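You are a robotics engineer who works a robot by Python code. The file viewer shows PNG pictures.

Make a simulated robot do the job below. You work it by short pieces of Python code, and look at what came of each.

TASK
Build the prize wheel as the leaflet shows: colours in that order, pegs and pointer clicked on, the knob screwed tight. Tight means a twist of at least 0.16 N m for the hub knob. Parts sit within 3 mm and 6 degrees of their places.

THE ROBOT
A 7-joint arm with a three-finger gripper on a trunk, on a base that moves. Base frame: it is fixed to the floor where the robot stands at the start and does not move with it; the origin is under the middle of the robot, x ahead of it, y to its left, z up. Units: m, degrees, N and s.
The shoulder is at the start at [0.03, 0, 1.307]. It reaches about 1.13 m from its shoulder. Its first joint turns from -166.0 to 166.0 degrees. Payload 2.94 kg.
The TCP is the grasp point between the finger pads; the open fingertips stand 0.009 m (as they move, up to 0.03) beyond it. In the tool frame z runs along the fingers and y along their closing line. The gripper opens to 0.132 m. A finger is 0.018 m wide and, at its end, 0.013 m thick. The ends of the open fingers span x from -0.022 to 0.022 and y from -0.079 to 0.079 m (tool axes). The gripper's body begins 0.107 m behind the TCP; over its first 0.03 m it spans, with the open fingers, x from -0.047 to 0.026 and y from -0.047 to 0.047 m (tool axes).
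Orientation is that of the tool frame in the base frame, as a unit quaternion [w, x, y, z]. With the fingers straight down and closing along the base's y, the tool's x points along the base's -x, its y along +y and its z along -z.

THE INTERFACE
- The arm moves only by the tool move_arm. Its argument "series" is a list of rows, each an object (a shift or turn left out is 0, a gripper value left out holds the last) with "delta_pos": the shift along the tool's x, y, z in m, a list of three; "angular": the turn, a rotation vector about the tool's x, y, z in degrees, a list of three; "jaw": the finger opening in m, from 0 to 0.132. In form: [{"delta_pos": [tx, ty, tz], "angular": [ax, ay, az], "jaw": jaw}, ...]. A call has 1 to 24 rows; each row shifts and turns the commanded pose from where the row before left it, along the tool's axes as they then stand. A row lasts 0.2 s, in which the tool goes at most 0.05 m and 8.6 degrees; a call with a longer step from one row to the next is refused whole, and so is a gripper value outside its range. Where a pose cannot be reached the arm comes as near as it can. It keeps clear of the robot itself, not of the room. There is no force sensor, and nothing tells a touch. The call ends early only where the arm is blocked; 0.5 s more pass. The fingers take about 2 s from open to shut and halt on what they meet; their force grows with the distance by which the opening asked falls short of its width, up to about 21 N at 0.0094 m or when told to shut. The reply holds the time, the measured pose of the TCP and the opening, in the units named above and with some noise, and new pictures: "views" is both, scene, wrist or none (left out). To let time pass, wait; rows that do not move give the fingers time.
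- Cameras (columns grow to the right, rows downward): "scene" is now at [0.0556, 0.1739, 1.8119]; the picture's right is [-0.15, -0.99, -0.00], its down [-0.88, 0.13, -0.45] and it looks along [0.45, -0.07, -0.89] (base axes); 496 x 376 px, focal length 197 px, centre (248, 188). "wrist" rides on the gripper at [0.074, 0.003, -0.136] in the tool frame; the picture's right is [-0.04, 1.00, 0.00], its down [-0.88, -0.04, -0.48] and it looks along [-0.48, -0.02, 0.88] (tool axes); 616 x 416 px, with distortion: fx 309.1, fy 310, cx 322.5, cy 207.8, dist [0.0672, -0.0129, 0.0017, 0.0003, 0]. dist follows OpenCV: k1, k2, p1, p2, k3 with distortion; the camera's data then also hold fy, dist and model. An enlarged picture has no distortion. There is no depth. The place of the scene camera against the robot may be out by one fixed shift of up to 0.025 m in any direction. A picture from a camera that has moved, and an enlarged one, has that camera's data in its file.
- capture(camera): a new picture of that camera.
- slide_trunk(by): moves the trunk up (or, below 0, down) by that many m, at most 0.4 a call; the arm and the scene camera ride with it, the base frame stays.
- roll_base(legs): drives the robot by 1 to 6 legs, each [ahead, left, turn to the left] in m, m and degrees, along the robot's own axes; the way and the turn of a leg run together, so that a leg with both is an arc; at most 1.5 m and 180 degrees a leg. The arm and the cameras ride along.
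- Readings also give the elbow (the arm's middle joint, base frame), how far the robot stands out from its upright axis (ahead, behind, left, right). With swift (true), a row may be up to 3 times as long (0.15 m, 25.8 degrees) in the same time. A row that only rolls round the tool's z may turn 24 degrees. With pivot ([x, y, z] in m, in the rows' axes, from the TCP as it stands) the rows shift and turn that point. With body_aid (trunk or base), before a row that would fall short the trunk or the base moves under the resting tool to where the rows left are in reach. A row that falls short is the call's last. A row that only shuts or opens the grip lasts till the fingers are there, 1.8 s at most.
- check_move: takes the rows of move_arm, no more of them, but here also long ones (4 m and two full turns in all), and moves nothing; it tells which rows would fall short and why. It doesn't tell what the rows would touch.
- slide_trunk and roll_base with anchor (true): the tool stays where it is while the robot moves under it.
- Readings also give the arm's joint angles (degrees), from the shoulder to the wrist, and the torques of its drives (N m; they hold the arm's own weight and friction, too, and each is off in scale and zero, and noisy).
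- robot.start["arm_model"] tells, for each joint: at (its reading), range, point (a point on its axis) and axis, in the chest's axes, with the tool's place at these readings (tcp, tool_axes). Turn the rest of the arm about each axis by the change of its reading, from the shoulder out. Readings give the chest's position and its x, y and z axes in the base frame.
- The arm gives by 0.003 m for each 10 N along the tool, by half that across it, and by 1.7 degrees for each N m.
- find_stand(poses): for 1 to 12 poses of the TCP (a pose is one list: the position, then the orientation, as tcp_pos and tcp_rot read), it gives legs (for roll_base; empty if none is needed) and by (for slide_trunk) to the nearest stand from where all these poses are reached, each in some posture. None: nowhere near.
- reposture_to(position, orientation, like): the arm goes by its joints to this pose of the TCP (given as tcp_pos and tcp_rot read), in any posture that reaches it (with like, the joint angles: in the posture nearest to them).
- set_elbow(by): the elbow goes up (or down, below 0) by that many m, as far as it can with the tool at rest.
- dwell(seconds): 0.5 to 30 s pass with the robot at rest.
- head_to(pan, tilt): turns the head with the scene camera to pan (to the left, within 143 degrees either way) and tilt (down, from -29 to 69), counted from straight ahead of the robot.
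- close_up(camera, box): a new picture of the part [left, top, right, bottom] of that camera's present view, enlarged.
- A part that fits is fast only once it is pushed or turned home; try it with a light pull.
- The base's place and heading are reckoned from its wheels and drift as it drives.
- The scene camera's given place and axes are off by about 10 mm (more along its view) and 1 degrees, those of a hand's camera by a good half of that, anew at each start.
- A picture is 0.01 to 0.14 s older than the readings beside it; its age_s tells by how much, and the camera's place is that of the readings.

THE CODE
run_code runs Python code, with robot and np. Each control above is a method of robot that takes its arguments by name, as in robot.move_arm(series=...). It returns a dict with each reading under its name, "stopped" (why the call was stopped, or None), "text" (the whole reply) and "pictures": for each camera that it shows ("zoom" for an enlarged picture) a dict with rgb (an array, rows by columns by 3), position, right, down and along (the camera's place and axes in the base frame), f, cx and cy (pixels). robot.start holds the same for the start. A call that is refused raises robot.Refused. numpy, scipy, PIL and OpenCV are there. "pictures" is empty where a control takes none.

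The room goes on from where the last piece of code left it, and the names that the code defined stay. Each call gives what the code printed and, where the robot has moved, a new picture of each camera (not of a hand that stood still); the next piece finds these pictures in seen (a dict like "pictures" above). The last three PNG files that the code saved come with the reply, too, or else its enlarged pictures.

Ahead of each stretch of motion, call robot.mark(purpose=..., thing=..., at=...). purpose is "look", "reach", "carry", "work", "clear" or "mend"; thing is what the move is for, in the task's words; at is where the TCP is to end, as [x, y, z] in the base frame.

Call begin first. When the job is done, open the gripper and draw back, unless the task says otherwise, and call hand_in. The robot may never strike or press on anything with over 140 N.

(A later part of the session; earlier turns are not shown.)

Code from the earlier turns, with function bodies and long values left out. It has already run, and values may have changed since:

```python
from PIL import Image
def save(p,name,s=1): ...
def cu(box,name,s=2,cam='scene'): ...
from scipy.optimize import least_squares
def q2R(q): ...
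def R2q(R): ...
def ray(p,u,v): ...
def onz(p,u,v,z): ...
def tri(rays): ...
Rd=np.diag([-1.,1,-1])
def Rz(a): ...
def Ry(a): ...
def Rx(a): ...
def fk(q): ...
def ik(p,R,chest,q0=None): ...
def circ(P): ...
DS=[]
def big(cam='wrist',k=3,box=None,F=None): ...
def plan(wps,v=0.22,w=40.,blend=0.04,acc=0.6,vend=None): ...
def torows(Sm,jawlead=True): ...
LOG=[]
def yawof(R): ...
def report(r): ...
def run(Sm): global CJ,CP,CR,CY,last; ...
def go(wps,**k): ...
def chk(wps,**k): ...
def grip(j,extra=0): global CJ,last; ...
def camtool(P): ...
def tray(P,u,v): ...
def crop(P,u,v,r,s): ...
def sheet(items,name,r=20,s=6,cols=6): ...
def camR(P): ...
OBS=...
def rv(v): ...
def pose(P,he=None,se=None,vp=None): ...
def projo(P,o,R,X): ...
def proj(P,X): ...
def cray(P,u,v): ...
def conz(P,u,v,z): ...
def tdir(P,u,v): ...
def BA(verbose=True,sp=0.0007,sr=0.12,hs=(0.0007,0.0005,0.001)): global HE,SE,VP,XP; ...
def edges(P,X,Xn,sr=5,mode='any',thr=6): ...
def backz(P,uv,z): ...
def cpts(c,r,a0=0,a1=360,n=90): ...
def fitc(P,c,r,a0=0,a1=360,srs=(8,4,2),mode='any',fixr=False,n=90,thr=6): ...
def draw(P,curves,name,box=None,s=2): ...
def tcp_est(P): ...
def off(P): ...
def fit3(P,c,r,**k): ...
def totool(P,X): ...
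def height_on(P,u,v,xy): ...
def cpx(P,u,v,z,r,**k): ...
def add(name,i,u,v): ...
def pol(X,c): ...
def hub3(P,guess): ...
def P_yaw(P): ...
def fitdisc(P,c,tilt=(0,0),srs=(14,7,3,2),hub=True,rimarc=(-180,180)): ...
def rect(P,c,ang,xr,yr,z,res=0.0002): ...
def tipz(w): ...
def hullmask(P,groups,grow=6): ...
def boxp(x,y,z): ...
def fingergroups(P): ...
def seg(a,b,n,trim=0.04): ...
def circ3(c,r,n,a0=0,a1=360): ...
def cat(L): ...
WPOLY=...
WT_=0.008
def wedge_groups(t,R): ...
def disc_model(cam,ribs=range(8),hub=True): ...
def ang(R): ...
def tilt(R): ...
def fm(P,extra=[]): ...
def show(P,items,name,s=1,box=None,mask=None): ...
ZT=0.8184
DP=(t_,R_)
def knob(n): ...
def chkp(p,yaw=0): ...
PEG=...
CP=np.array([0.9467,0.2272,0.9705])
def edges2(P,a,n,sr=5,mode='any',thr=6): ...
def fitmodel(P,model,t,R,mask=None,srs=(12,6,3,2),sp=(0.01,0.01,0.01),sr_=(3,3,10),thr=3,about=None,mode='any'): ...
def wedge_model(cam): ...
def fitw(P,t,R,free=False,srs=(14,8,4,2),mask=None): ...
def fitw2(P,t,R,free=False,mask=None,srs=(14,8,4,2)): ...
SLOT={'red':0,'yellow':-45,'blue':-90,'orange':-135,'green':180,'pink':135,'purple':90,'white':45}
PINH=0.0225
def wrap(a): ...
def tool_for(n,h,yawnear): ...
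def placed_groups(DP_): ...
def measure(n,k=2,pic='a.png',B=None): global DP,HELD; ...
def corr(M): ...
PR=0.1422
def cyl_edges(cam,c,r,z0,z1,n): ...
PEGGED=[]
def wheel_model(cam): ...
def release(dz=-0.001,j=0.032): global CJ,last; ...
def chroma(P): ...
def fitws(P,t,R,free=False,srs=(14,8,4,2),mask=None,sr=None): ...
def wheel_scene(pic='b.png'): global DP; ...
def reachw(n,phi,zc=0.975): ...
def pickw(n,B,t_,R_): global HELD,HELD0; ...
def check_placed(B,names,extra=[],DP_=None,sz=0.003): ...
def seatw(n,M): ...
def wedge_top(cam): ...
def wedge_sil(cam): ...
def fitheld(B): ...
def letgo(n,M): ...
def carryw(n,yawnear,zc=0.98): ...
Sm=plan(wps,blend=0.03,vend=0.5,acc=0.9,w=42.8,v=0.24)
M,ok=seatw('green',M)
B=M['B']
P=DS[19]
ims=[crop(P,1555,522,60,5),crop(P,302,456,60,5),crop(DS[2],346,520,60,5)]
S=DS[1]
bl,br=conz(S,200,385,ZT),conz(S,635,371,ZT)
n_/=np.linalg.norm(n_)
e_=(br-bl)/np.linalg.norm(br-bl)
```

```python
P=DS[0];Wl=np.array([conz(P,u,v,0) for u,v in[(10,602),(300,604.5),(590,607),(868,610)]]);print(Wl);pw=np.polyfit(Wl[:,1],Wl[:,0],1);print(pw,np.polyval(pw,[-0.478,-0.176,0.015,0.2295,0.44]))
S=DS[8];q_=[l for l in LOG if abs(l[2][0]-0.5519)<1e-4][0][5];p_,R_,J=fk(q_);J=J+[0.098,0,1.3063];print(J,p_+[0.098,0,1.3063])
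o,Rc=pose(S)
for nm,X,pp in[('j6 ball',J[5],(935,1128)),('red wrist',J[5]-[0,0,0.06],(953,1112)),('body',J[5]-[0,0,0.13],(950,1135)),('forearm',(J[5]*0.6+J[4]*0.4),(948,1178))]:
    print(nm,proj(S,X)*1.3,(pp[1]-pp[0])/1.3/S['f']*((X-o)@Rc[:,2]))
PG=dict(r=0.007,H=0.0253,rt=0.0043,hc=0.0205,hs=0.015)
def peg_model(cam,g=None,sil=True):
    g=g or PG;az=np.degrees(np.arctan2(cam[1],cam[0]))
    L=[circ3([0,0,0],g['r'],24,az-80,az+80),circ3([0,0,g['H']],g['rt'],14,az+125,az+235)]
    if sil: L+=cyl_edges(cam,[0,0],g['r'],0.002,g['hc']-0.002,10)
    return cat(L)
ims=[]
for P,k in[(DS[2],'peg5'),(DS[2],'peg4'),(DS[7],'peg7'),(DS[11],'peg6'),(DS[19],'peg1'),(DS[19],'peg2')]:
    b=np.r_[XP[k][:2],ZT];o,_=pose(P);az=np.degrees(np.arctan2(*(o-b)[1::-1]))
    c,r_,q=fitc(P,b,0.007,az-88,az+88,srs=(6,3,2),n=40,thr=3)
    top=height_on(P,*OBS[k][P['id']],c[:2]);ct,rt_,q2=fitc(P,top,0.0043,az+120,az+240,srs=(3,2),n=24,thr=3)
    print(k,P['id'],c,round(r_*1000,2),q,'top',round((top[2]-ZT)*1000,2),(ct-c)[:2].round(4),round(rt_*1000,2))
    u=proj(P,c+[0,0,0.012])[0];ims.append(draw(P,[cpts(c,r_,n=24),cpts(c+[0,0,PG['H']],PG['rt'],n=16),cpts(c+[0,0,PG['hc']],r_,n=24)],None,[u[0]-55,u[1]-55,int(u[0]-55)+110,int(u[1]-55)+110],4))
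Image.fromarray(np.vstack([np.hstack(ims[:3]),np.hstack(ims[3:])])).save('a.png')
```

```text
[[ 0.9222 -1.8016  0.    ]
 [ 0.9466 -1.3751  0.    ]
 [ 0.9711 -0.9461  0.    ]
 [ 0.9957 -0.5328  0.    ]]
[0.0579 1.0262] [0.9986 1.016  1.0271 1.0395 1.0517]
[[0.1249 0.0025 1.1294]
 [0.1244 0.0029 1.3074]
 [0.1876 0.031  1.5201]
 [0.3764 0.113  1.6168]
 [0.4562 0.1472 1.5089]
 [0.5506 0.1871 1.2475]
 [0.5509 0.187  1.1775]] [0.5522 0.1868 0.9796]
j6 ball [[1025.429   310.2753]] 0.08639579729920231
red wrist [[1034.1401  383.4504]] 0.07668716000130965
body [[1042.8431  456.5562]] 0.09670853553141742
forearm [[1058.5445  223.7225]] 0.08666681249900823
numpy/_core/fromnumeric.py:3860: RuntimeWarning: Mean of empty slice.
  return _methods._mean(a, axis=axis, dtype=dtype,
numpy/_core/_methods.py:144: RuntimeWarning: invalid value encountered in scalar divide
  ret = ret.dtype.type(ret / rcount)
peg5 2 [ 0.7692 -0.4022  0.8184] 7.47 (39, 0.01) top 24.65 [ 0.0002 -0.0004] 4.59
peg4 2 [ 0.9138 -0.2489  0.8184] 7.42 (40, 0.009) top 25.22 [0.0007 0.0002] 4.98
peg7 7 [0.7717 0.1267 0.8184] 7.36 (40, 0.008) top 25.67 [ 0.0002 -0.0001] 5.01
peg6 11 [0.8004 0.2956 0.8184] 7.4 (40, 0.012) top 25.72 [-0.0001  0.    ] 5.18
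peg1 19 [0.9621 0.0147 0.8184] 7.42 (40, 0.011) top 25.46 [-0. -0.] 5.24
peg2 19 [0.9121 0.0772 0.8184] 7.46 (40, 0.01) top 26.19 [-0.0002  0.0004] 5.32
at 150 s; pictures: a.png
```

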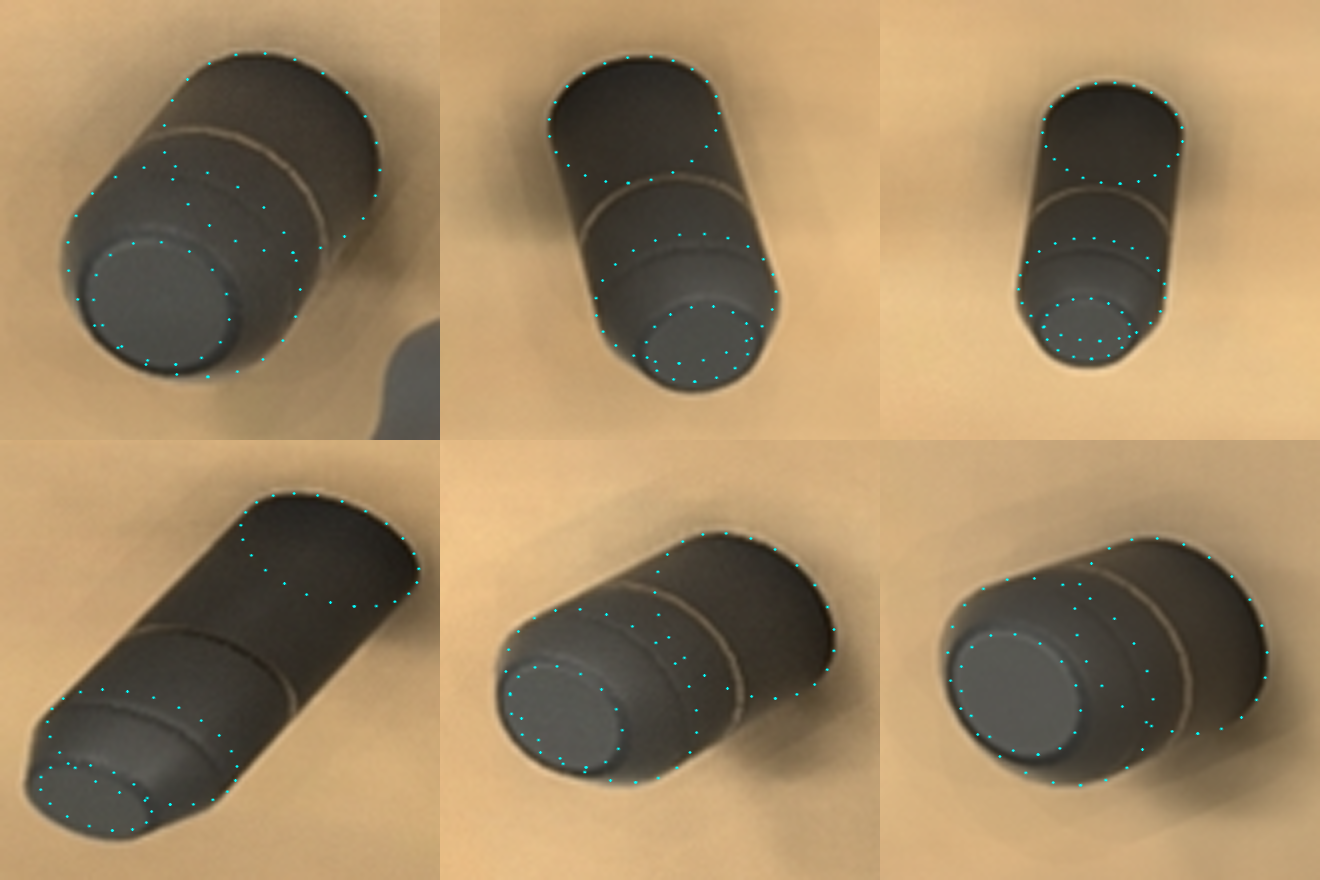

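```python
from scipy.spatial import ConvexHull
PG=dict(r=0.00745,H=0.0257,rt=0.0052,hc=0.0217)
def peg_model(cam,g=None):
    g=g or PG
    X,T=cat([circ3([0,0,0],g['r'],48),circ3([0,0,g['hc']],g['r'],48),circ3([0,0,g['H']],g['rt'],40)])
    w=np.array([0,0,0.012])-cam;w/=np.linalg.norm(w);u=np.cross(w,[0.3,0.2,1]);u/=np.linalg.norm(u);v=np.cross(w,u)
    D=X-cam;Q=np.c_[D@u,D@v]/(D@w)[:,None];k=ConvexHull(Q).vertices
    return cat([(X[k],T[k])]+cyl_edges(cam,[0,0],g['r'],0.002,g['hc']-0.002,10))
def fitpeg(P,b,R=np.eye(3),srs=(20,10,5,3,2),sz=0.003,st=0.01,mask=None,g=None):
    return fitmodel(P,lambda c:peg_model(c,g),b,R,mask,srs=srs,sp=(0.005,0.005,sz),sr_=(st,st,0.001),about=[0,0,0.012],thr=3)
V=[(DS[2],'peg5'),(DS[2],'peg4'),(DS[7],'peg7'),(DS[11],'peg6'),(DS[19],'peg1'),(DS[19],'peg2')]
for H_ in(0.0253,0.0257,0.0261):
  for rt_ in(0.005,0.0053):
    g=dict(PG,H=H_,rt=rt_);o=[fitpeg(P,np.r_[XP[k][:2],ZT],srs=(5,3,2),g=g,sz=0.01) for P,k in V]
    print(H_,rt_,[round((a[0][2]-ZT)*1000,1) for a in o],[a[2]['med'] for a in o])
letgo('green',M)
def pegzoom(Pguess,k=6):
    w=seen_w();o,R=pose(w);u=projo(w,o,R,Pguess)[0];hw,hh=616/k/2,416/k/2
    return big(k=k,box=[u[0]-hw,u[1]-hh,u[0]+hw,u[1]+hh])
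def seen_w():
    w=dict(robot.capture(camera='wrist')['pictures']['wrist']);w.update(cam='wrist',id=-1);return w
def reachp(n,yaw=0,zc=0.98,OFF=np.array([-0.002,0.002,0.001])):
    k=PEG[n];robot.mark(purpose='reach',thing='peg',at=[k[0],k[1],ZT+0.037])
    go([(np.r_[CP[:2],zc],None,0.032),(np.r_[k[:2],zc-0.01]-OFF,yaw,0.034),(np.r_[k[:2],0.888]-OFF,yaw,0.034)],blend=0.035,vend=0.35,w=42)
    B=pegzoom(np.r_[k[:2],ZT+0.012],5);b,R_,q=fitpeg(B,np.r_[k[:2],ZT],srs=(30,20,10,5,3,2),sz=0.0015,mask=fm(B))
    print('hover',b,q,'in tool',(totool(B,b)*1000).round(1));show(B,[(peg_model,b,R_)],'a.png')
    assert q['inl']>0.7*q['of'] and abs(b[2]-ZT)<0.003
    return B,b
B,b=reachp('p6')
wheel_scene()
```

```text
0.0253 0.005 [np.float64(-1.1), np.float64(1.8), np.float64(1.6), np.float64(2.3), np.float64(-1.3), np.float64(-1.7)] [0.15, 0.26, 0.24, 0.28, 0.17, 0.12]
0.0253 0.0053 [np.float64(-1.1), np.float64(0.4), np.float64(0.2), np.float64(0.9), np.float64(-1.2), np.float64(-1.7)] [0.15, 0.14, 0.15, 0.25, 0.16, 0.12]
0.0257 0.005 [np.float64(-0.9), np.float64(0.2), np.float64(-0.2), np.float64(-0.0), np.float64(-1.2), np.float64(-1.7)] [0.16, 0.12, 0.12, 0.13, 0.17, 0.12]
0.0257 0.0053 [np.float64(-2.2), np.float64(-1.2), np.float64(-1.8), np.float64(-1.3), np.float64(-2.8), np.float64(-1.9)] [0.18, 0.05, 0.05, 0.1, 0.08, 0.12]
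0.0261 0.005 [np.float64(-1.9), np.float64(-1.5), np.float64(-2.2), np.float64(-2.3), np.float64(-2.7), np.float64(-1.7)] [0.18, 0.05, 0.03, 0.07, 0.09, 0.12]
0.0261 0.0053 [np.float64(-3.5), np.float64(-3.0), np.float64(-3.9), np.float64(-3.5), np.float64(-4.6), np.float64(-3.1)] [0.18, 0.14, 0.08, 0.09, 0.14, 0.13]
t 151.6 stop None tcp [0.4191, 0.1942, 0.9147] err mm [-3.2  3.3 -1.5] rot err [-0.08  0.24 -0.23] w 0.0316 q [-33.0, 8.6, 50.8, 111.5, 0.7, 9.3, 121.3] tau [-1.7, -19.79, -16.85, -1.64, 0.23, -0.13, -0.19] chest z 1.2869
t 155.6 stop None tcp [0.7985, 0.2946, 0.884] err mm [-3.5  1.7 -3. ] rot err [-0.11  0.23 -0.34] w 0.034 q [-23.4, 54.6, 24.7, 55.2, 0.1, 45.4, 23.7] tau [-2.55, -38.79, -25.69, -8.37, 0.17, 0.04, -0.14] chest z 1.2868
hover [0.8014 0.2961 0.8157] {'of': 70, 'inl': 50, 'med': 0.38, 'sd': [0.1, 0.02, 0.25, 0.01, 0.01, 0.0]} in tool [-2.1  0.7 68.8]
scene wheel [0.5068 0.2002 0.8773] 1.98 [ 0.  -1.1] 108 184
at 156 s; pictures: scene, wrist, a.png, b.png
```

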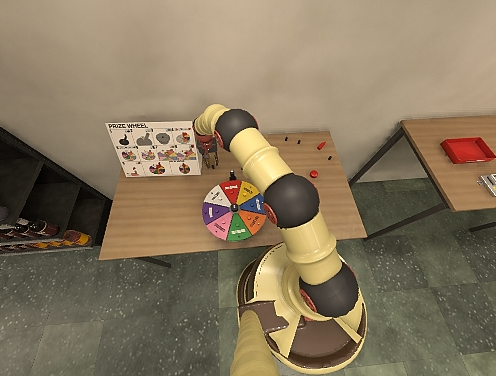

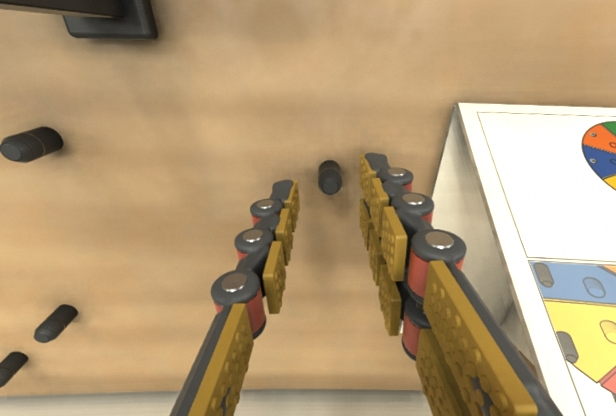

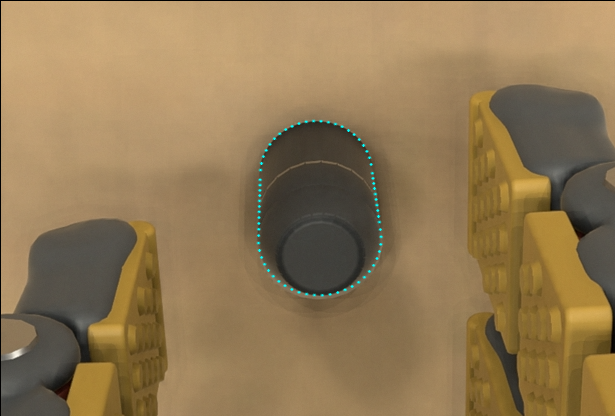

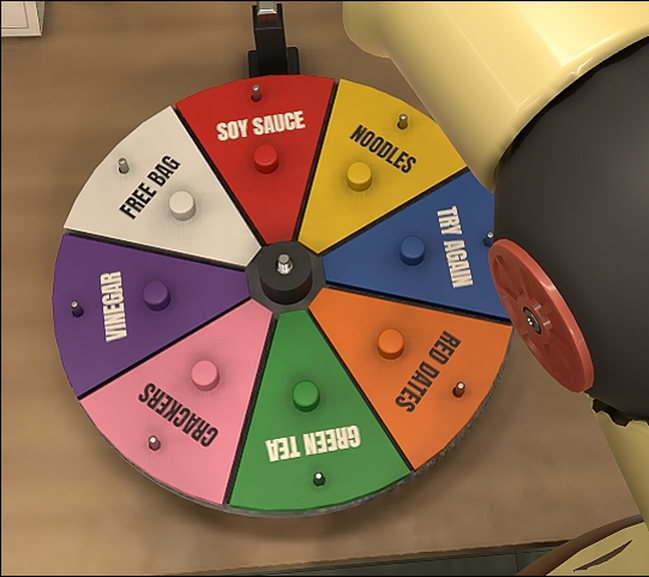

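```python
def peg_hull(P,b,g,R=np.eye(3)):
    X=np.vstack([circ3([0,0,0],g['r'],96)[0],circ3([0,0,g['hc']],g['r'],96)[0],circ3([0,0,g['H']],g['rt'],96)[0]])@R.T+b
    return ConvexHull(proj(P,X)).equations
def peg_pts(P,b,R=np.eye(3),sr=4,mask=None):
    o,_=pose(P);X,T=peg_model((o-b)@R);a=proj(P,X@R.T+b);E=peg_hull(P,b,PG,R);n=E[(a@E[:,:2].T+E[:,2]).argmax(1),:2]
    if mask is not None:
        k=~mask[a[:,1].astype(int).clip(0,mask.shape[0]-1),a[:,0].astype(int).clip(0,mask.shape[1]-1)];a,n=a[k],n[k]
    uv,ok=edges2(P,a,n,sr,'up',3);return uv[ok]
VV=[(P,fitpeg(P,np.r_[XP[k][:2],ZT],srs=(5,3,2))[0]) for P,k in V]+[(B,b)]
for it in range(2):
    E=[peg_pts(P,b_) for P,b_ in VV]
    def f(x):
        g=dict(r=x[0],H=x[1],rt=x[2],hc=x[3]);out=[]
        for j,((P,b_),uv) in enumerate(zip(VV,E)):
            bb=x[4+3*j:7+3*j];Eq=peg_hull(P,bb,g);out+=[(uv@Eq[:,:2].T+Eq[:,2]).max(1)/0.5,[(bb[2]-ZT)/0.0008]]
        return np.concatenate(out)
    s=least_squares(f,np.r_[PG['r'],PG['H'],PG['rt'],PG['hc'],np.concatenate([b_ for _,b_ in VV])],x_scale=1e-3,loss='soft_l1')
    PG=dict(zip(('r','H','rt','hc'),map(float,s.x[:4])));VV=[(P,s.x[4+3*j:7+3*j]) for j,(P,_) in enumerate(VV)]
    print(PG,[round(float(b_[2]-ZT)*1000,1) for _,b_ in VV],np.median(np.abs(s.fun)))
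b,R_,q=fitpeg(B,VV[-1][1],srs=(4,2),sz=0.01,mask=fm(B));print(b,q,totool(B,b)*1000)
show(B,[(peg_model,b,R_)],'a.png',2,[220,90,420,320])
```

```text
{'r': 0.007376599932483017, 'H': 0.02567780474201823, 'rt': 0.005152764376842188, 'hc': 0.02155829508286045} [-0.4, 0.5, 0.2, 0.1, -0.2, 0.3, -1.4] 0.17124142227646644
{'r': 0.007372998259184415, 'H': 0.02567527058043636, 'rt': 0.005162521170563474, 'hc': 0.021565612280481282} [-0.4, 0.5, 0.2, 0.1, -0.2, 0.4, -1.4] 0.1708565223051437
[0.8008 0.2961 0.8173] {'of': 70, 'inl': 49, 'med': 0.38, 'sd': [0.1, 0.02, 0.25, 0.01, 0.01, 0.0]} [-1.4279  0.7144 67.2166]
at 156 s; pictures: a.png
```

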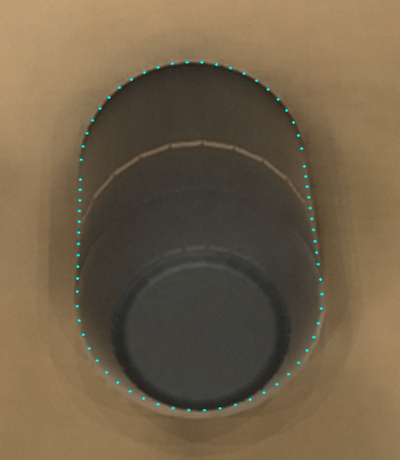

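```python
def peg_model(cam,g=None):
    g=g or PG;az=np.degrees(np.arctan2(cam[1],cam[0]))
    return cat([circ3([0,0,0],g['r'],30,az-80,az+85),circ3([0,0,g['H']],g['rt'],16,az+135,az+230)]+cyl_edges(cam,[0,0],g['r'],0.002,0.018,10))
print([ (round(float(a[0][2]-ZT)*1000,1),a[2]['med']) for a in [fitpeg(P,b_,srs=(3,2),sz=0.01) for P,b_ in VV]])
b,R_,q=fitpeg(B,b,srs=(4,2),sz=0.0015,mask=fm(B));print(b,q,totool(B,b)*1000)
def pickp(B,b):
    global PH
    t,Rt=tcp_est(B);d=b-(t+Rt@[0,0,0.0368])
    go([(CP+[d[0],d[1],d[2]*0.3],None,0.032),(CP+d,None,0.028)],v=0.08,blend=0.006,vend=0.2)
    grip(0.0)
    B=big(k=6,box=[279,152,381,221]);t,Rt=tcp_est(B)
    b2,R2,q=fitpeg(B,t+Rt@[0,0,0.0368],srs=(30,20,10,5,3,2),sz=0.003,st=0.3)
    PH=(Rt.T@(b2-t),Rt.T@R2);print('held',b2,q,'in tool',(PH[0]*1000).round(2),'tilt',tilt(R2))
    show(B,[(peg_model,b2,R2)],'a.png',1.5);return B
B=pickp(B,b)
```

```text
[(0.3, 0.13), (0.6, 0.04), (0.3, 0.02), (0.1, 0.04), (-0.4, 0.05), (1.3, 0.08), (0.9, 0.25)]
[0.8001 0.2962 0.8193] {'of': 66, 'inl': 61, 'med': 0.25, 'sd': [0.09, 0.02, 0.21, 0.01, 0.01, 0.0]} [-0.7256  0.7473 65.2399]
t 156.8 stop None tcp [0.8005, 0.2955, 0.8581] err mm [-2.1  2.  -0.5] rot err [-0.34 -0.11 -0.11] w 0.029 q [-23.5, 57.4, 24.6, 53.5, -0.4, 44.2, 23.9] tau [-1.79, -39.18, -25.67, -8.47, 0.25, -0.03, -0.19] chest z 1.2868
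t 157.7 stop None tcp [0.802, 0.2949, 0.8579] err mm [-0.6  1.4 -0.7] rot err [ 0.    0.   -0.11] w 0.0137 q [-23.4, 57.5, 24.7, 53.5, 0.1, 44.1, 23.4] tau [-2.16, -39.83, -25.49, -8.06, 0.2, -0.14, -0.16] chest z 1.2868
held [0.8005 0.2956 0.8184] {'of': 66, 'inl': 55, 'med': 0.22, 'sd': [0.18, 0.02, 0.36, 0.1, 0.19, 0.0]} in tool [ 1.15  0.2  37.89] tilt [-0.09 -0.23]
at 158 s; pictures: scene, wrist, a.png
```

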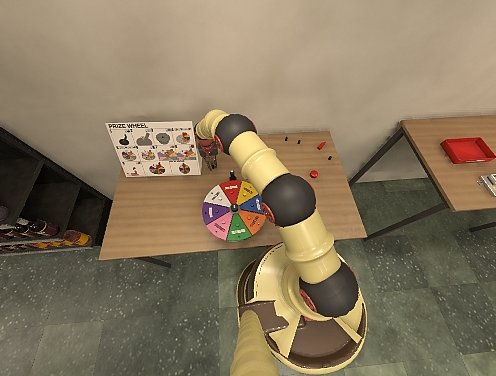

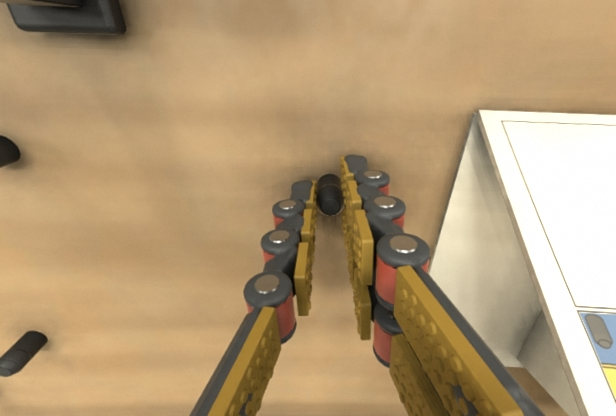

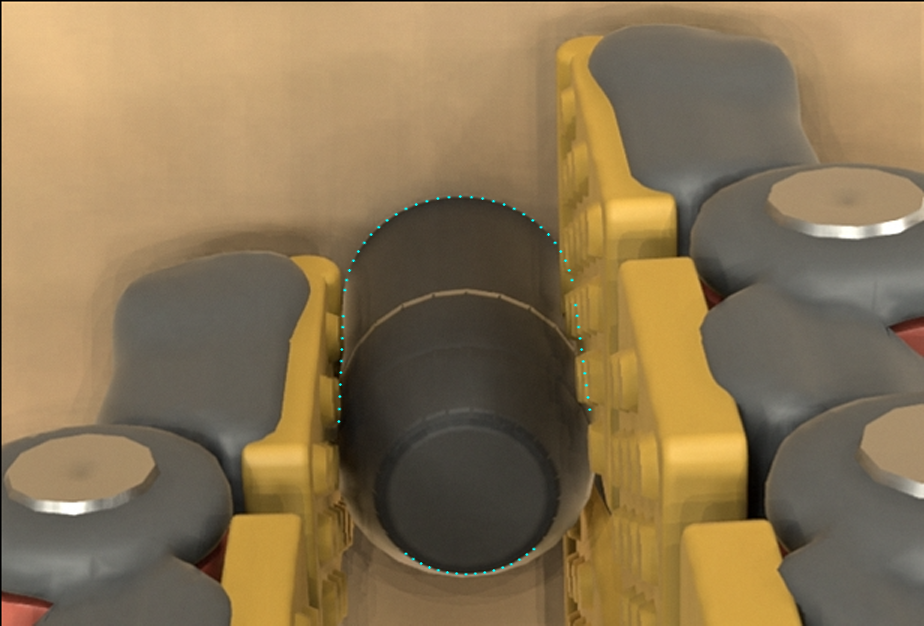

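```python
def full_model(cam):
    L=[circ3([0,0,0.027],0.01805,40)] if not COLLAR else []
    for m,s in SLOT.items():
        Rr=Rz(s);c=Rr.T@cam
        for i in range(8):
            a,b=WPOLY[i],WPOLY[(i+1)%8];ln=np.linalg.norm(b-a);nr=np.array([b[1]-a[1],a[0]-b[0]])/ln
            if (c[:2]-a)@nr<0 and i!=7:
                X,T=seg([*a,WT_],[*b,WT_],max(4,int(ln/0.008)),0.1);L.append((X@Rr.T,T@Rr.T))
        pc=Rr@[PR,0,0]
        if m in PEGGED:
            X,T=peg_model(cam-pc-[0,0,WT_]);L.append((X[::3]+pc+[0,0,WT_],T[::3]))
        else: L+=cyl_edges(cam,pc,0.00295,0.010,0.018,8)
    return cat(L)
COLLAR=False
def pegworld(B):
    t,Rt=tcp_est(B);return t+Rt@PH[0],Rt@PH[1]
def peg_groups(b,R): return [np.vstack([circ3([0,0,0],0.0076,16)[0],circ3([0,0,0.026],0.0076,16)[0]])@R.T+b]
def fitwheel(B,extra=[],srs=(14,8,4,2),st=1.0):
    global DP
    td,Rdd,qd=fitmodel(B,full_model,*DP,fm(B,extra),srs=srs,sr_=(st,st,5),sp=(.003,.003,.003),thr=4);DP=(td,Rdd);return qd
def measure_p(n,pic=True,refit=True):
    global PH
    B=big(k=2);b,Rp=pegworld(B);qd=fitwheel(B,peg_groups(b,Rp));td,Rdd=DP;Rs=Rdd@Rz(SLOT[n])
    Z=big(k=6,box=[279,140,381,209]);pb=td+Rs@[PR,0,WT_]
    o,_=pose(Z);az=np.degrees(np.arctan2(*(o-pb)[1::-1]))
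    b2,R2,q=fitpeg(big(k=6,box=[279,152,381,221]),b,Rp,srs=(12,6,3,2),sz=0.0003,st=0.3);t,Rt=tcp_est(B)
    pin=td+Rs@[PR,0,PINH];e=pin-b
    print(B['id'],'disc',td,round(ang(Rdd),2),tilt(Rdd),qd['inl'],qd['of'],'sd',qd['sd'][:3],'off',(off(B)*1000).round(1),'| peg moved',((b2-b)*1000).round(2),q['inl'],q['of'])
    print('  pin-peg mm',(e*1000).round(2),'peg foot above wedge',round((b-pb)@Rdd[:,2]*1000,2))
    if pic:
        i1=show(B,[(full_model,td,Rdd)],None,0.6)
        i2=draw(Z,[cpts(pb,0.00295,n=24),cpts(pb,0.0035,n=24),cpts(pin,0.0015,n=10),cpts(b,PG['r'],n=36)],None,[100,0,520,Z['rgb'].shape[0]],i1.shape[0]/Z['rgb'].shape[0])
        h=min(len(i1),len(i2));Image.fromarray(np.hstack([i1[:h],i2[:h]])).save('a.png')
    return dict(B=B,Z=Z,e=e,b=b,pb=pb,h=(b-pb)@Rdd[:,2],b2=b2)
def carryp(n,yaw=0,zc=0.985,OFF=np.array([-0.003,0.003,0.0])):
    td,Rdd=DP;pin=td+Rz(ang(Rdd)+SLOT[n])@[PR,0,0]+[0,0,PINH+0.0045];p=pin-Rz(yaw)@Rd@PH[0]
    robot.mark(purpose='carry',thing='peg onto the pin of the '+n+' wedge',at=(p-[0,0,0.019]).tolist())
    go([(np.r_[CP[:2],zc],None,None),(np.r_[p[:2],zc]-OFF,yaw,None),(p-OFF,yaw,None)],blend=0.035,vend=0.3,w=42)
    return measure_p(n)
M=carryp('green')
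```

```text
t 161.7 stop None tcp [0.3656, 0.1953, 0.9408] err mm [-2.4  4.2 -0.1] rot err [ 0.    0.   -0.23] w 0.0137 q [-38.5, 1.1, 51.9, 118.6, 0.6, 8.3, 38.1] tau [-1.91, -16.0, -16.93, -1.67, 0.11, 0.06, -0.13] chest z 1.2867
79 disc [0.5068 0.2006 0.877 ] 2.13 [-0.43 -0.35] 125 158 sd [0.05, 0.04, 0.08] off [-3.   5.5 -0.4] | peg moved [-0.01 -0.   -0.01] 46 66
  pin-peg mm [ 0.78 -1.6  -4.19] peg foot above wedge 18.68
at 162 s; pictures: scene, wrist, a.png
```

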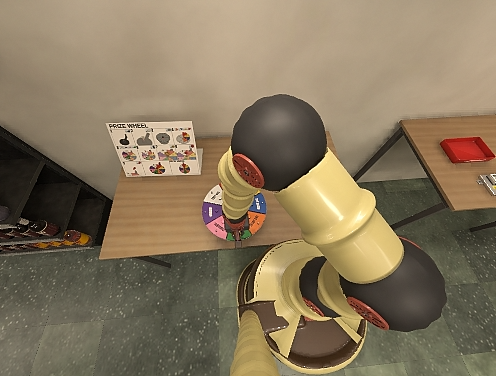

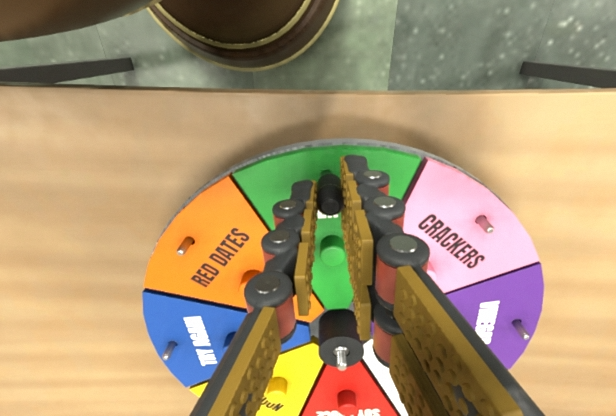

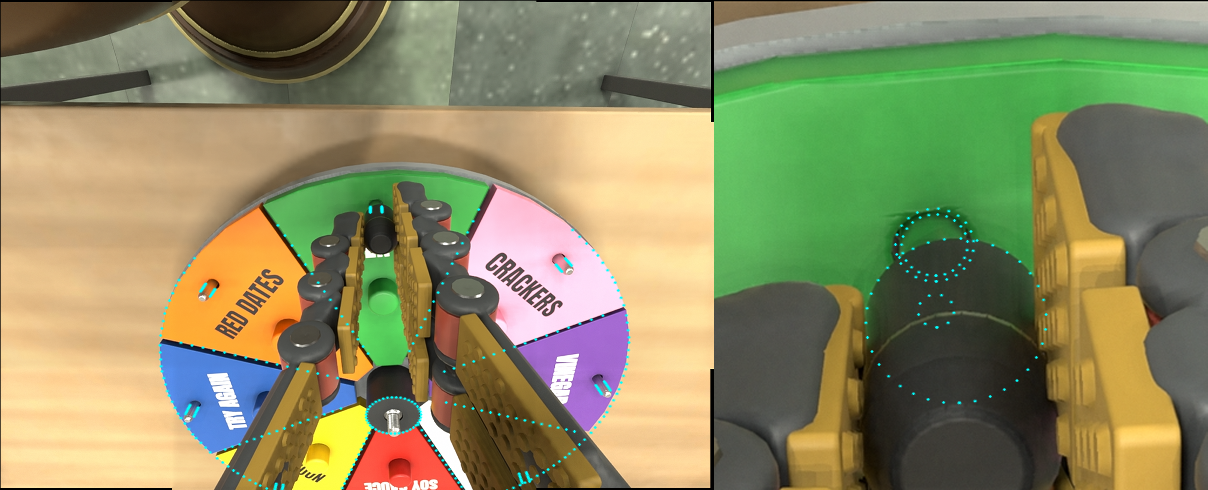

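```python
def engagep(n,M,depth=0.008):
    d=M['e'].copy();gap=-d[2];d[2]=0
    go([(CP+d+[0,0,-0.3*gap],None,None),(CP+d+[0,0,-gap-depth],None,None)],v=0.025,blend=0.001,vend=0.1)
    return measure_p(n)
M=engagep('green',M)
```

```text
t 162.9 stop None tcp [0.3646, 0.1921, 0.9278] err mm [-4.2  2.6 -0.9] rot err [ 0.    0.   -0.11] w 0.0137 q [-38.0, 2.3, 53.1, 117.8, 0.8, 6.6, 37.4] tau [-2.32, -16.54, -16.47, -1.43, 0.13, 0.07, -0.19] chest z 1.2867
82 disc [0.5076 0.1991 0.8767] 2.64 [-0.39 -0.3 ] 126 160 sd [0.05, 0.03, 0.07] off [-2.9  2.3  0.1] | peg moved [ 0.01  0.01 -0.05] 49 66
  pin-peg mm [0.75 0.43 7.3 ] peg foot above wedge 7.2
at 163 s; pictures: scene, wrist, a.png
```

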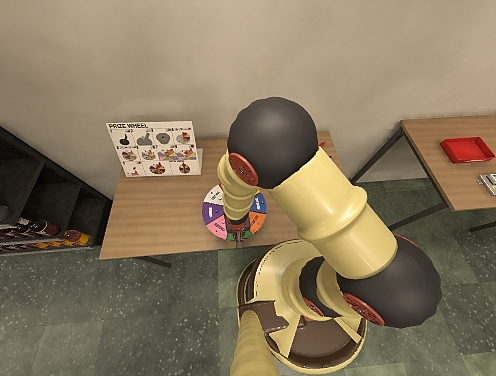

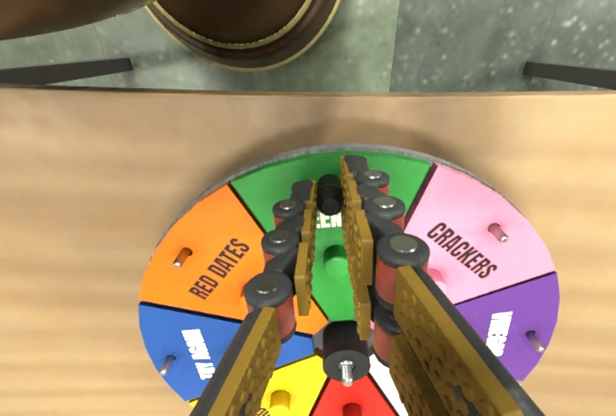

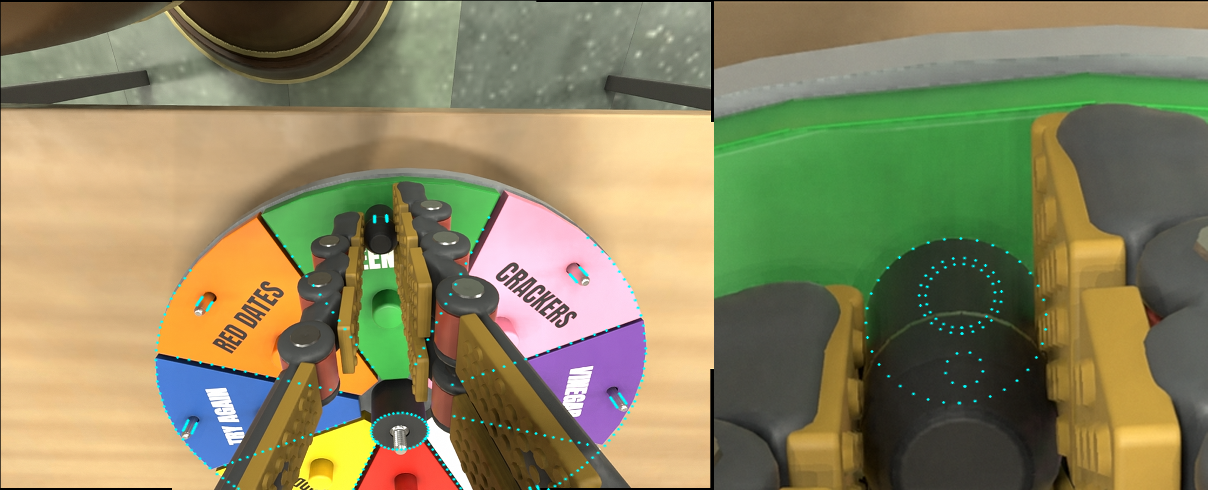

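```python
robot.mark(purpose='work',thing='peg (press until it clicks)',at=(CP+[0,0,-0.012]).tolist())
go([(CP+[0.0004,0,-0.011],None,None)],v=0.02,vend=0.1)
M=measure_p('green')
```

```text
t 163.9 stop None tcp [0.3646, 0.1915, 0.9204] err mm [-4.6  2.   2.7] rot err [ 0.    0.11 -0.23] w 0.0137 q [-37.9, 3.6, 53.8, 116.7, 1.2, 5.9, 36.8] tau [-1.47, -15.18, -14.85, -1.53, 0.25, -0.41, -0.24] chest z 1.2868
85 disc [0.5055 0.1997 0.8776] 2.85 [-2.02 -0.38] 117 157 sd [0.05, 0.04, 0.07] off [-5.   2.8  2.5] | peg moved [-0.03  0.01  0.03] 43 66
  pin-peg mm [-0.22  0.17 12.71] peg foot above wedge 1.79
at 164 s; pictures: scene, wrist, a.png
```

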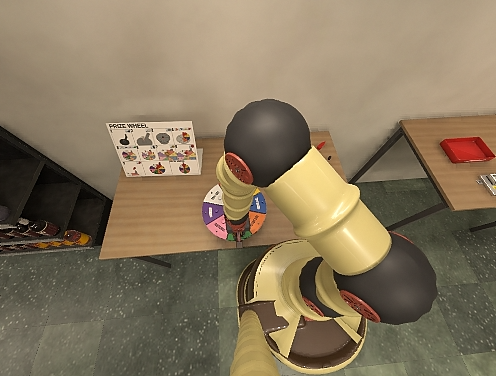

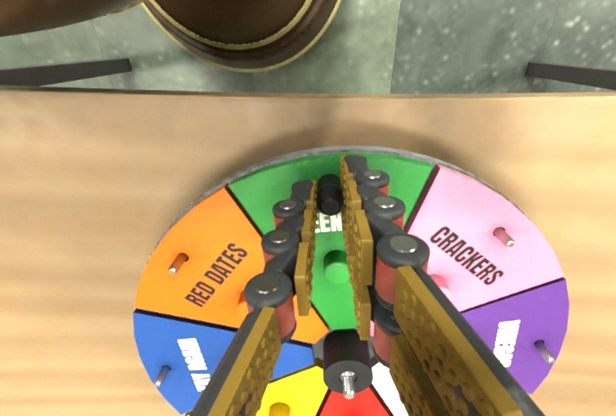

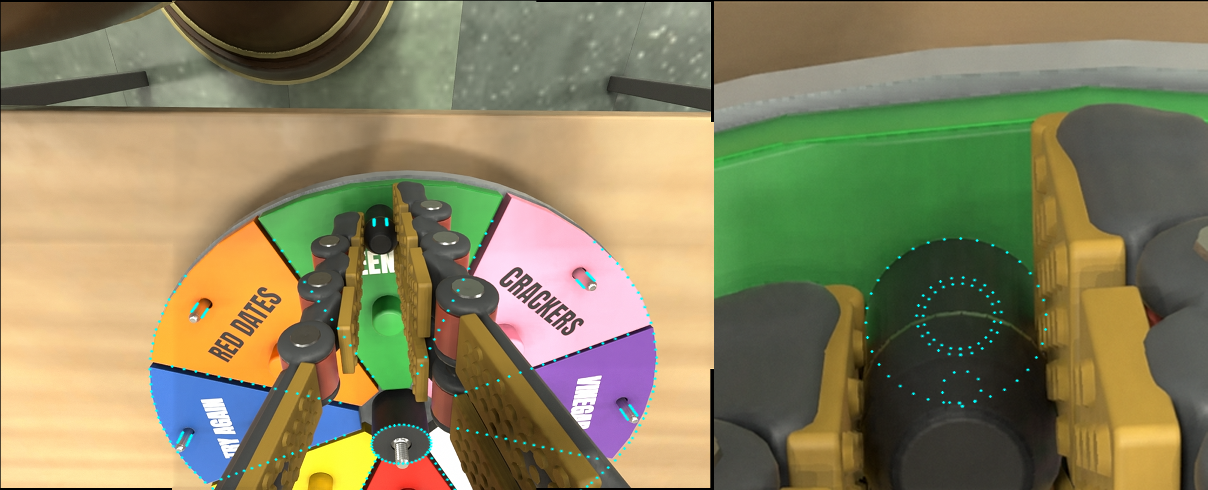

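```python
go([(CP+[0,0,-0.003],None,None)],v=0.015,vend=0.1)
M=measure_p('green')
S=big('scene',6,[200,205,282,267]);save(S,'b.png',2)
```

```text
t 164.5 stop None tcp [0.3651, 0.1918, 0.9195] err mm [-4.1  2.3  4.8] rot err [-0.11  0.11 -0.23] w 0.0137 q [-37.8, 3.9, 53.9, 116.5, 1.4, 5.8, 36.6] tau [-0.85, -13.71, -13.76, -2.12, 0.12, -0.73, -0.19] chest z 1.2874
88 disc [0.5071 0.1988 0.8787] 3.09 [-2.21 -0.45] 118 157 sd [0.05, 0.03, 0.07] off [-3.7  1.2  5.5] | peg moved [0.16 0.08 0.  ] 46 66
  pin-peg mm [ 0.19  0.16 13.34] peg foot above wedge 1.17
at 164 s; pictures: scene, wrist, a.png, b.png
```

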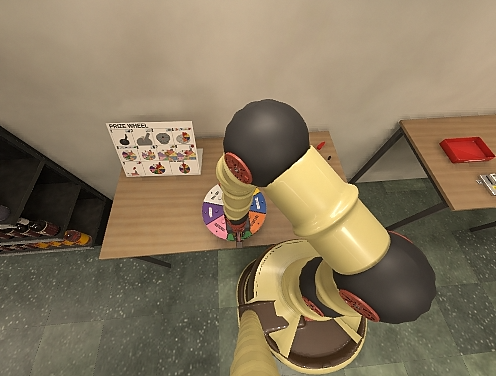

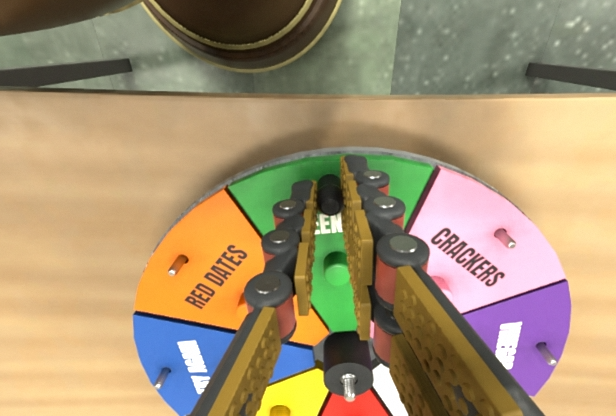

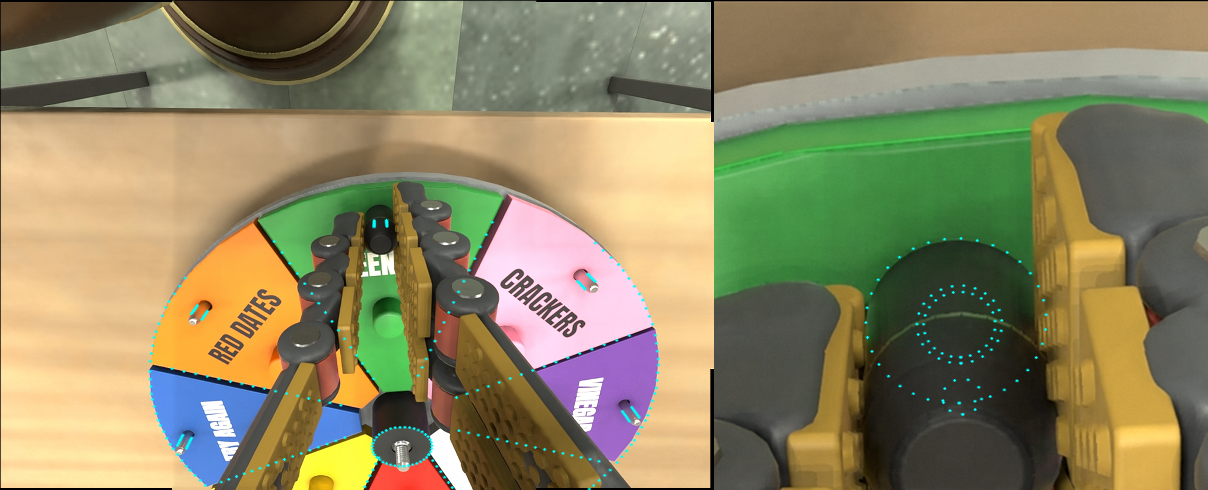

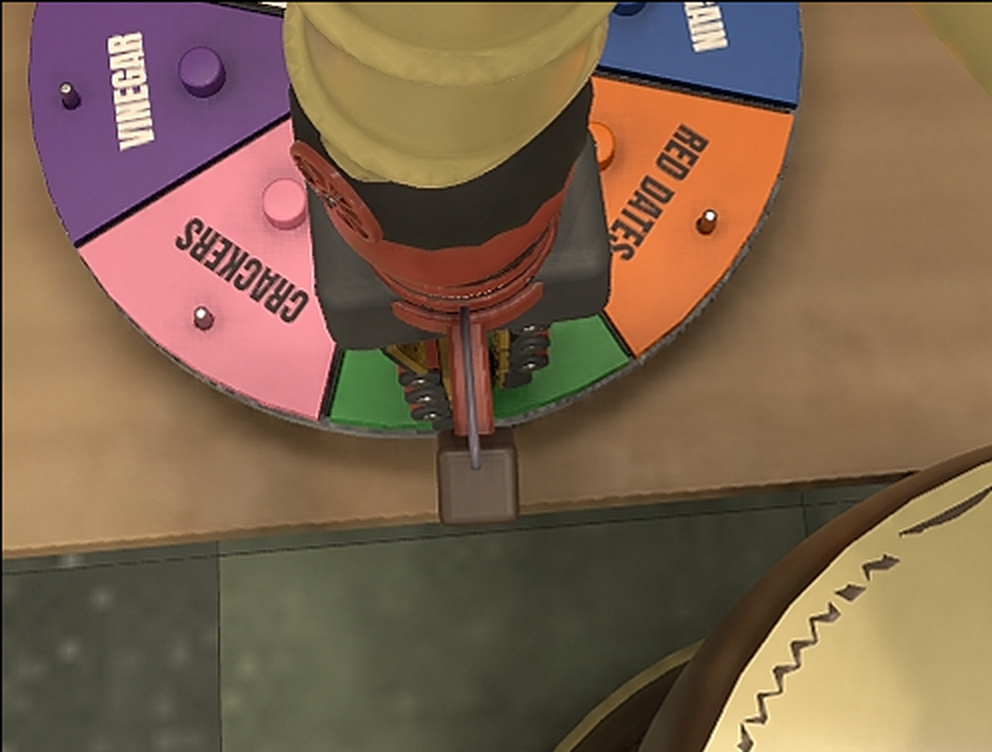

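```python
Zs=[DS[83],DS[86],DS[89]]
go([(CP+[0,0,-0.003],None,None)],v=0.015,vend=0.1)
M=measure_p('green');Zs.append(M['Z'])
Image.fromarray(np.hstack([z['rgb'][:400,170:450] for z in Zs])).resize((1680,600),Image.LANCZOS).save('a.png')
```

```text
t 164.9 stop None tcp [0.3638, 0.1897, 0.9182] err mm [-5.4  0.2  6.5] rot err [-0.11  0.34 -0.23] w 0.0137 q [-37.8, 4.0, 54.0, 116.4, 1.5, 5.8, 36.4] tau [-1.07, -12.62, -13.18, -2.63, 0.17, -1.31, -0.24] chest z 1.2875
92 disc [0.5078 0.199  0.8776] 3.14 [-2.25 -0.56] 117 158 sd [0.05, 0.03, 0.07] off [-3.5  1.1  6.1] | peg moved [ 1.16 -0.2  -0.06] 24 66
  pin-peg mm [ 0.62  0.2  14.41] peg foot above wedge 0.12
at 165 s; pictures: scene, wrist, a.png
```

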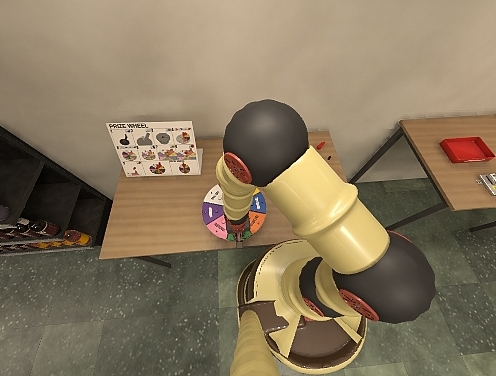

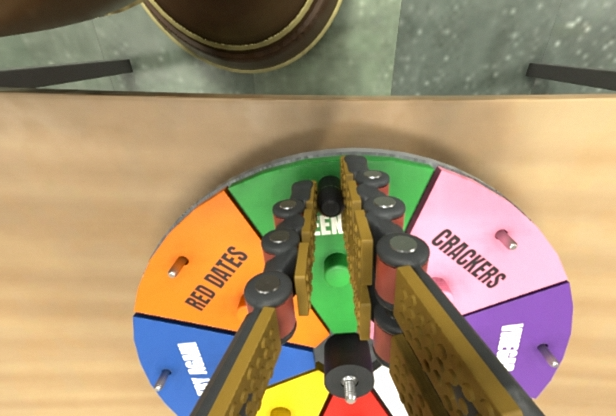

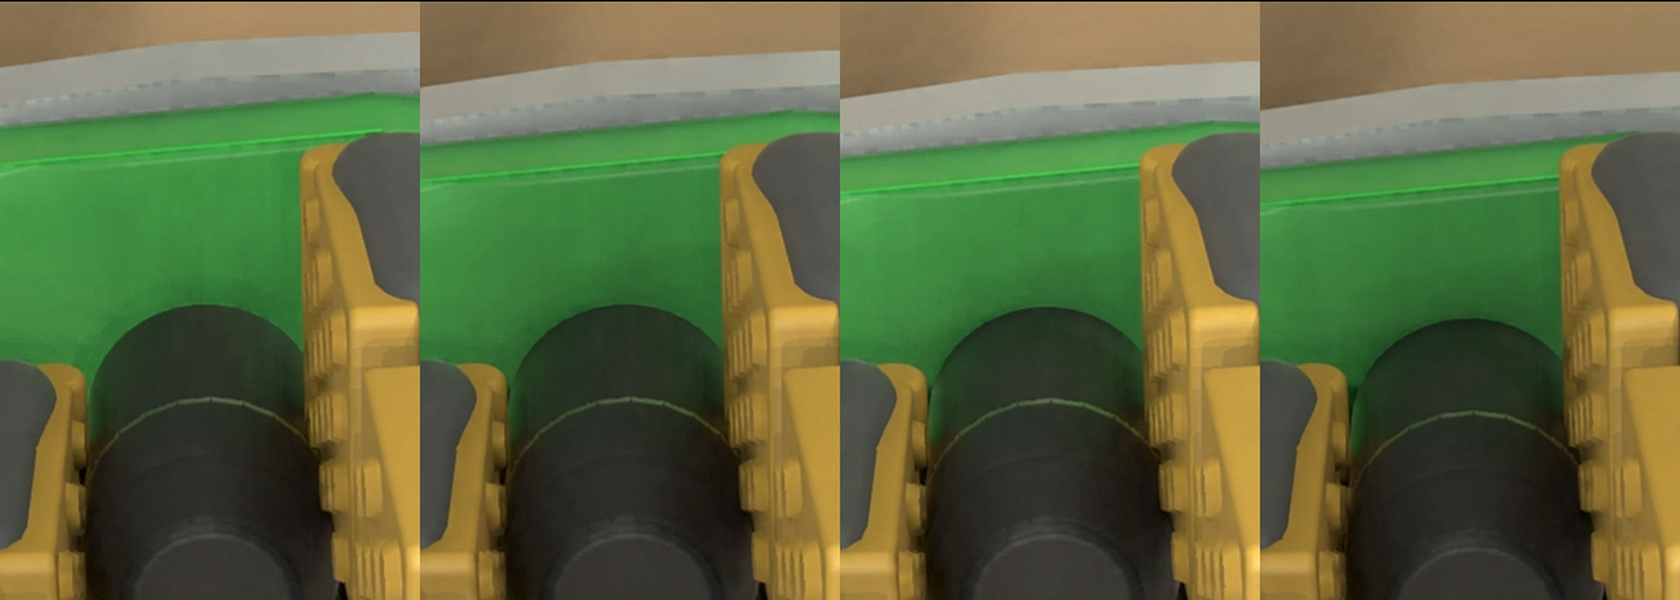

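```python
print(CP)
robot.mark(purpose='work',thing='peg (light pull to check the click)',at=(CP+[0,0,0.016]).tolist())
go([(CP+[0,0,0.0165],None,None)],v=0.03,vend=0.1)
M=measure_p('green');Zs.append(M['Z'])
Image.fromarray(np.hstack([z['rgb'][:400,170:450] for z in Zs[2:]])).resize((1260,600),Image.LANCZOS).save('b.png')
```

```text
[0.3692 0.1895 0.9117]
t 165.9 stop None tcp [0.3647, 0.1912, 0.9256] err mm [-4.5  1.7 -2.6] rot err [-0.11  0.34 -0.23] w 0.0137 q [-37.9, 2.8, 53.1, 117.4, 1.3, 6.8, 36.8] tau [-1.75, -18.73, -18.91, -3.33, 0.1, -0.91, -0.24] chest z 1.2845
95 disc [0.507  0.1985 0.8778] 3.0 [ 1.   -0.29] 122 155 sd [0.05, 0.03, 0.07] off [-3.6  1.1 -1.5] | peg moved [0.41 0.09 0.65] 48 66
  pin-peg mm [ 1.18  0.22 13.84] peg foot above wedge 0.64
at 166 s; pictures: scene, wrist, a.png, b.png
```

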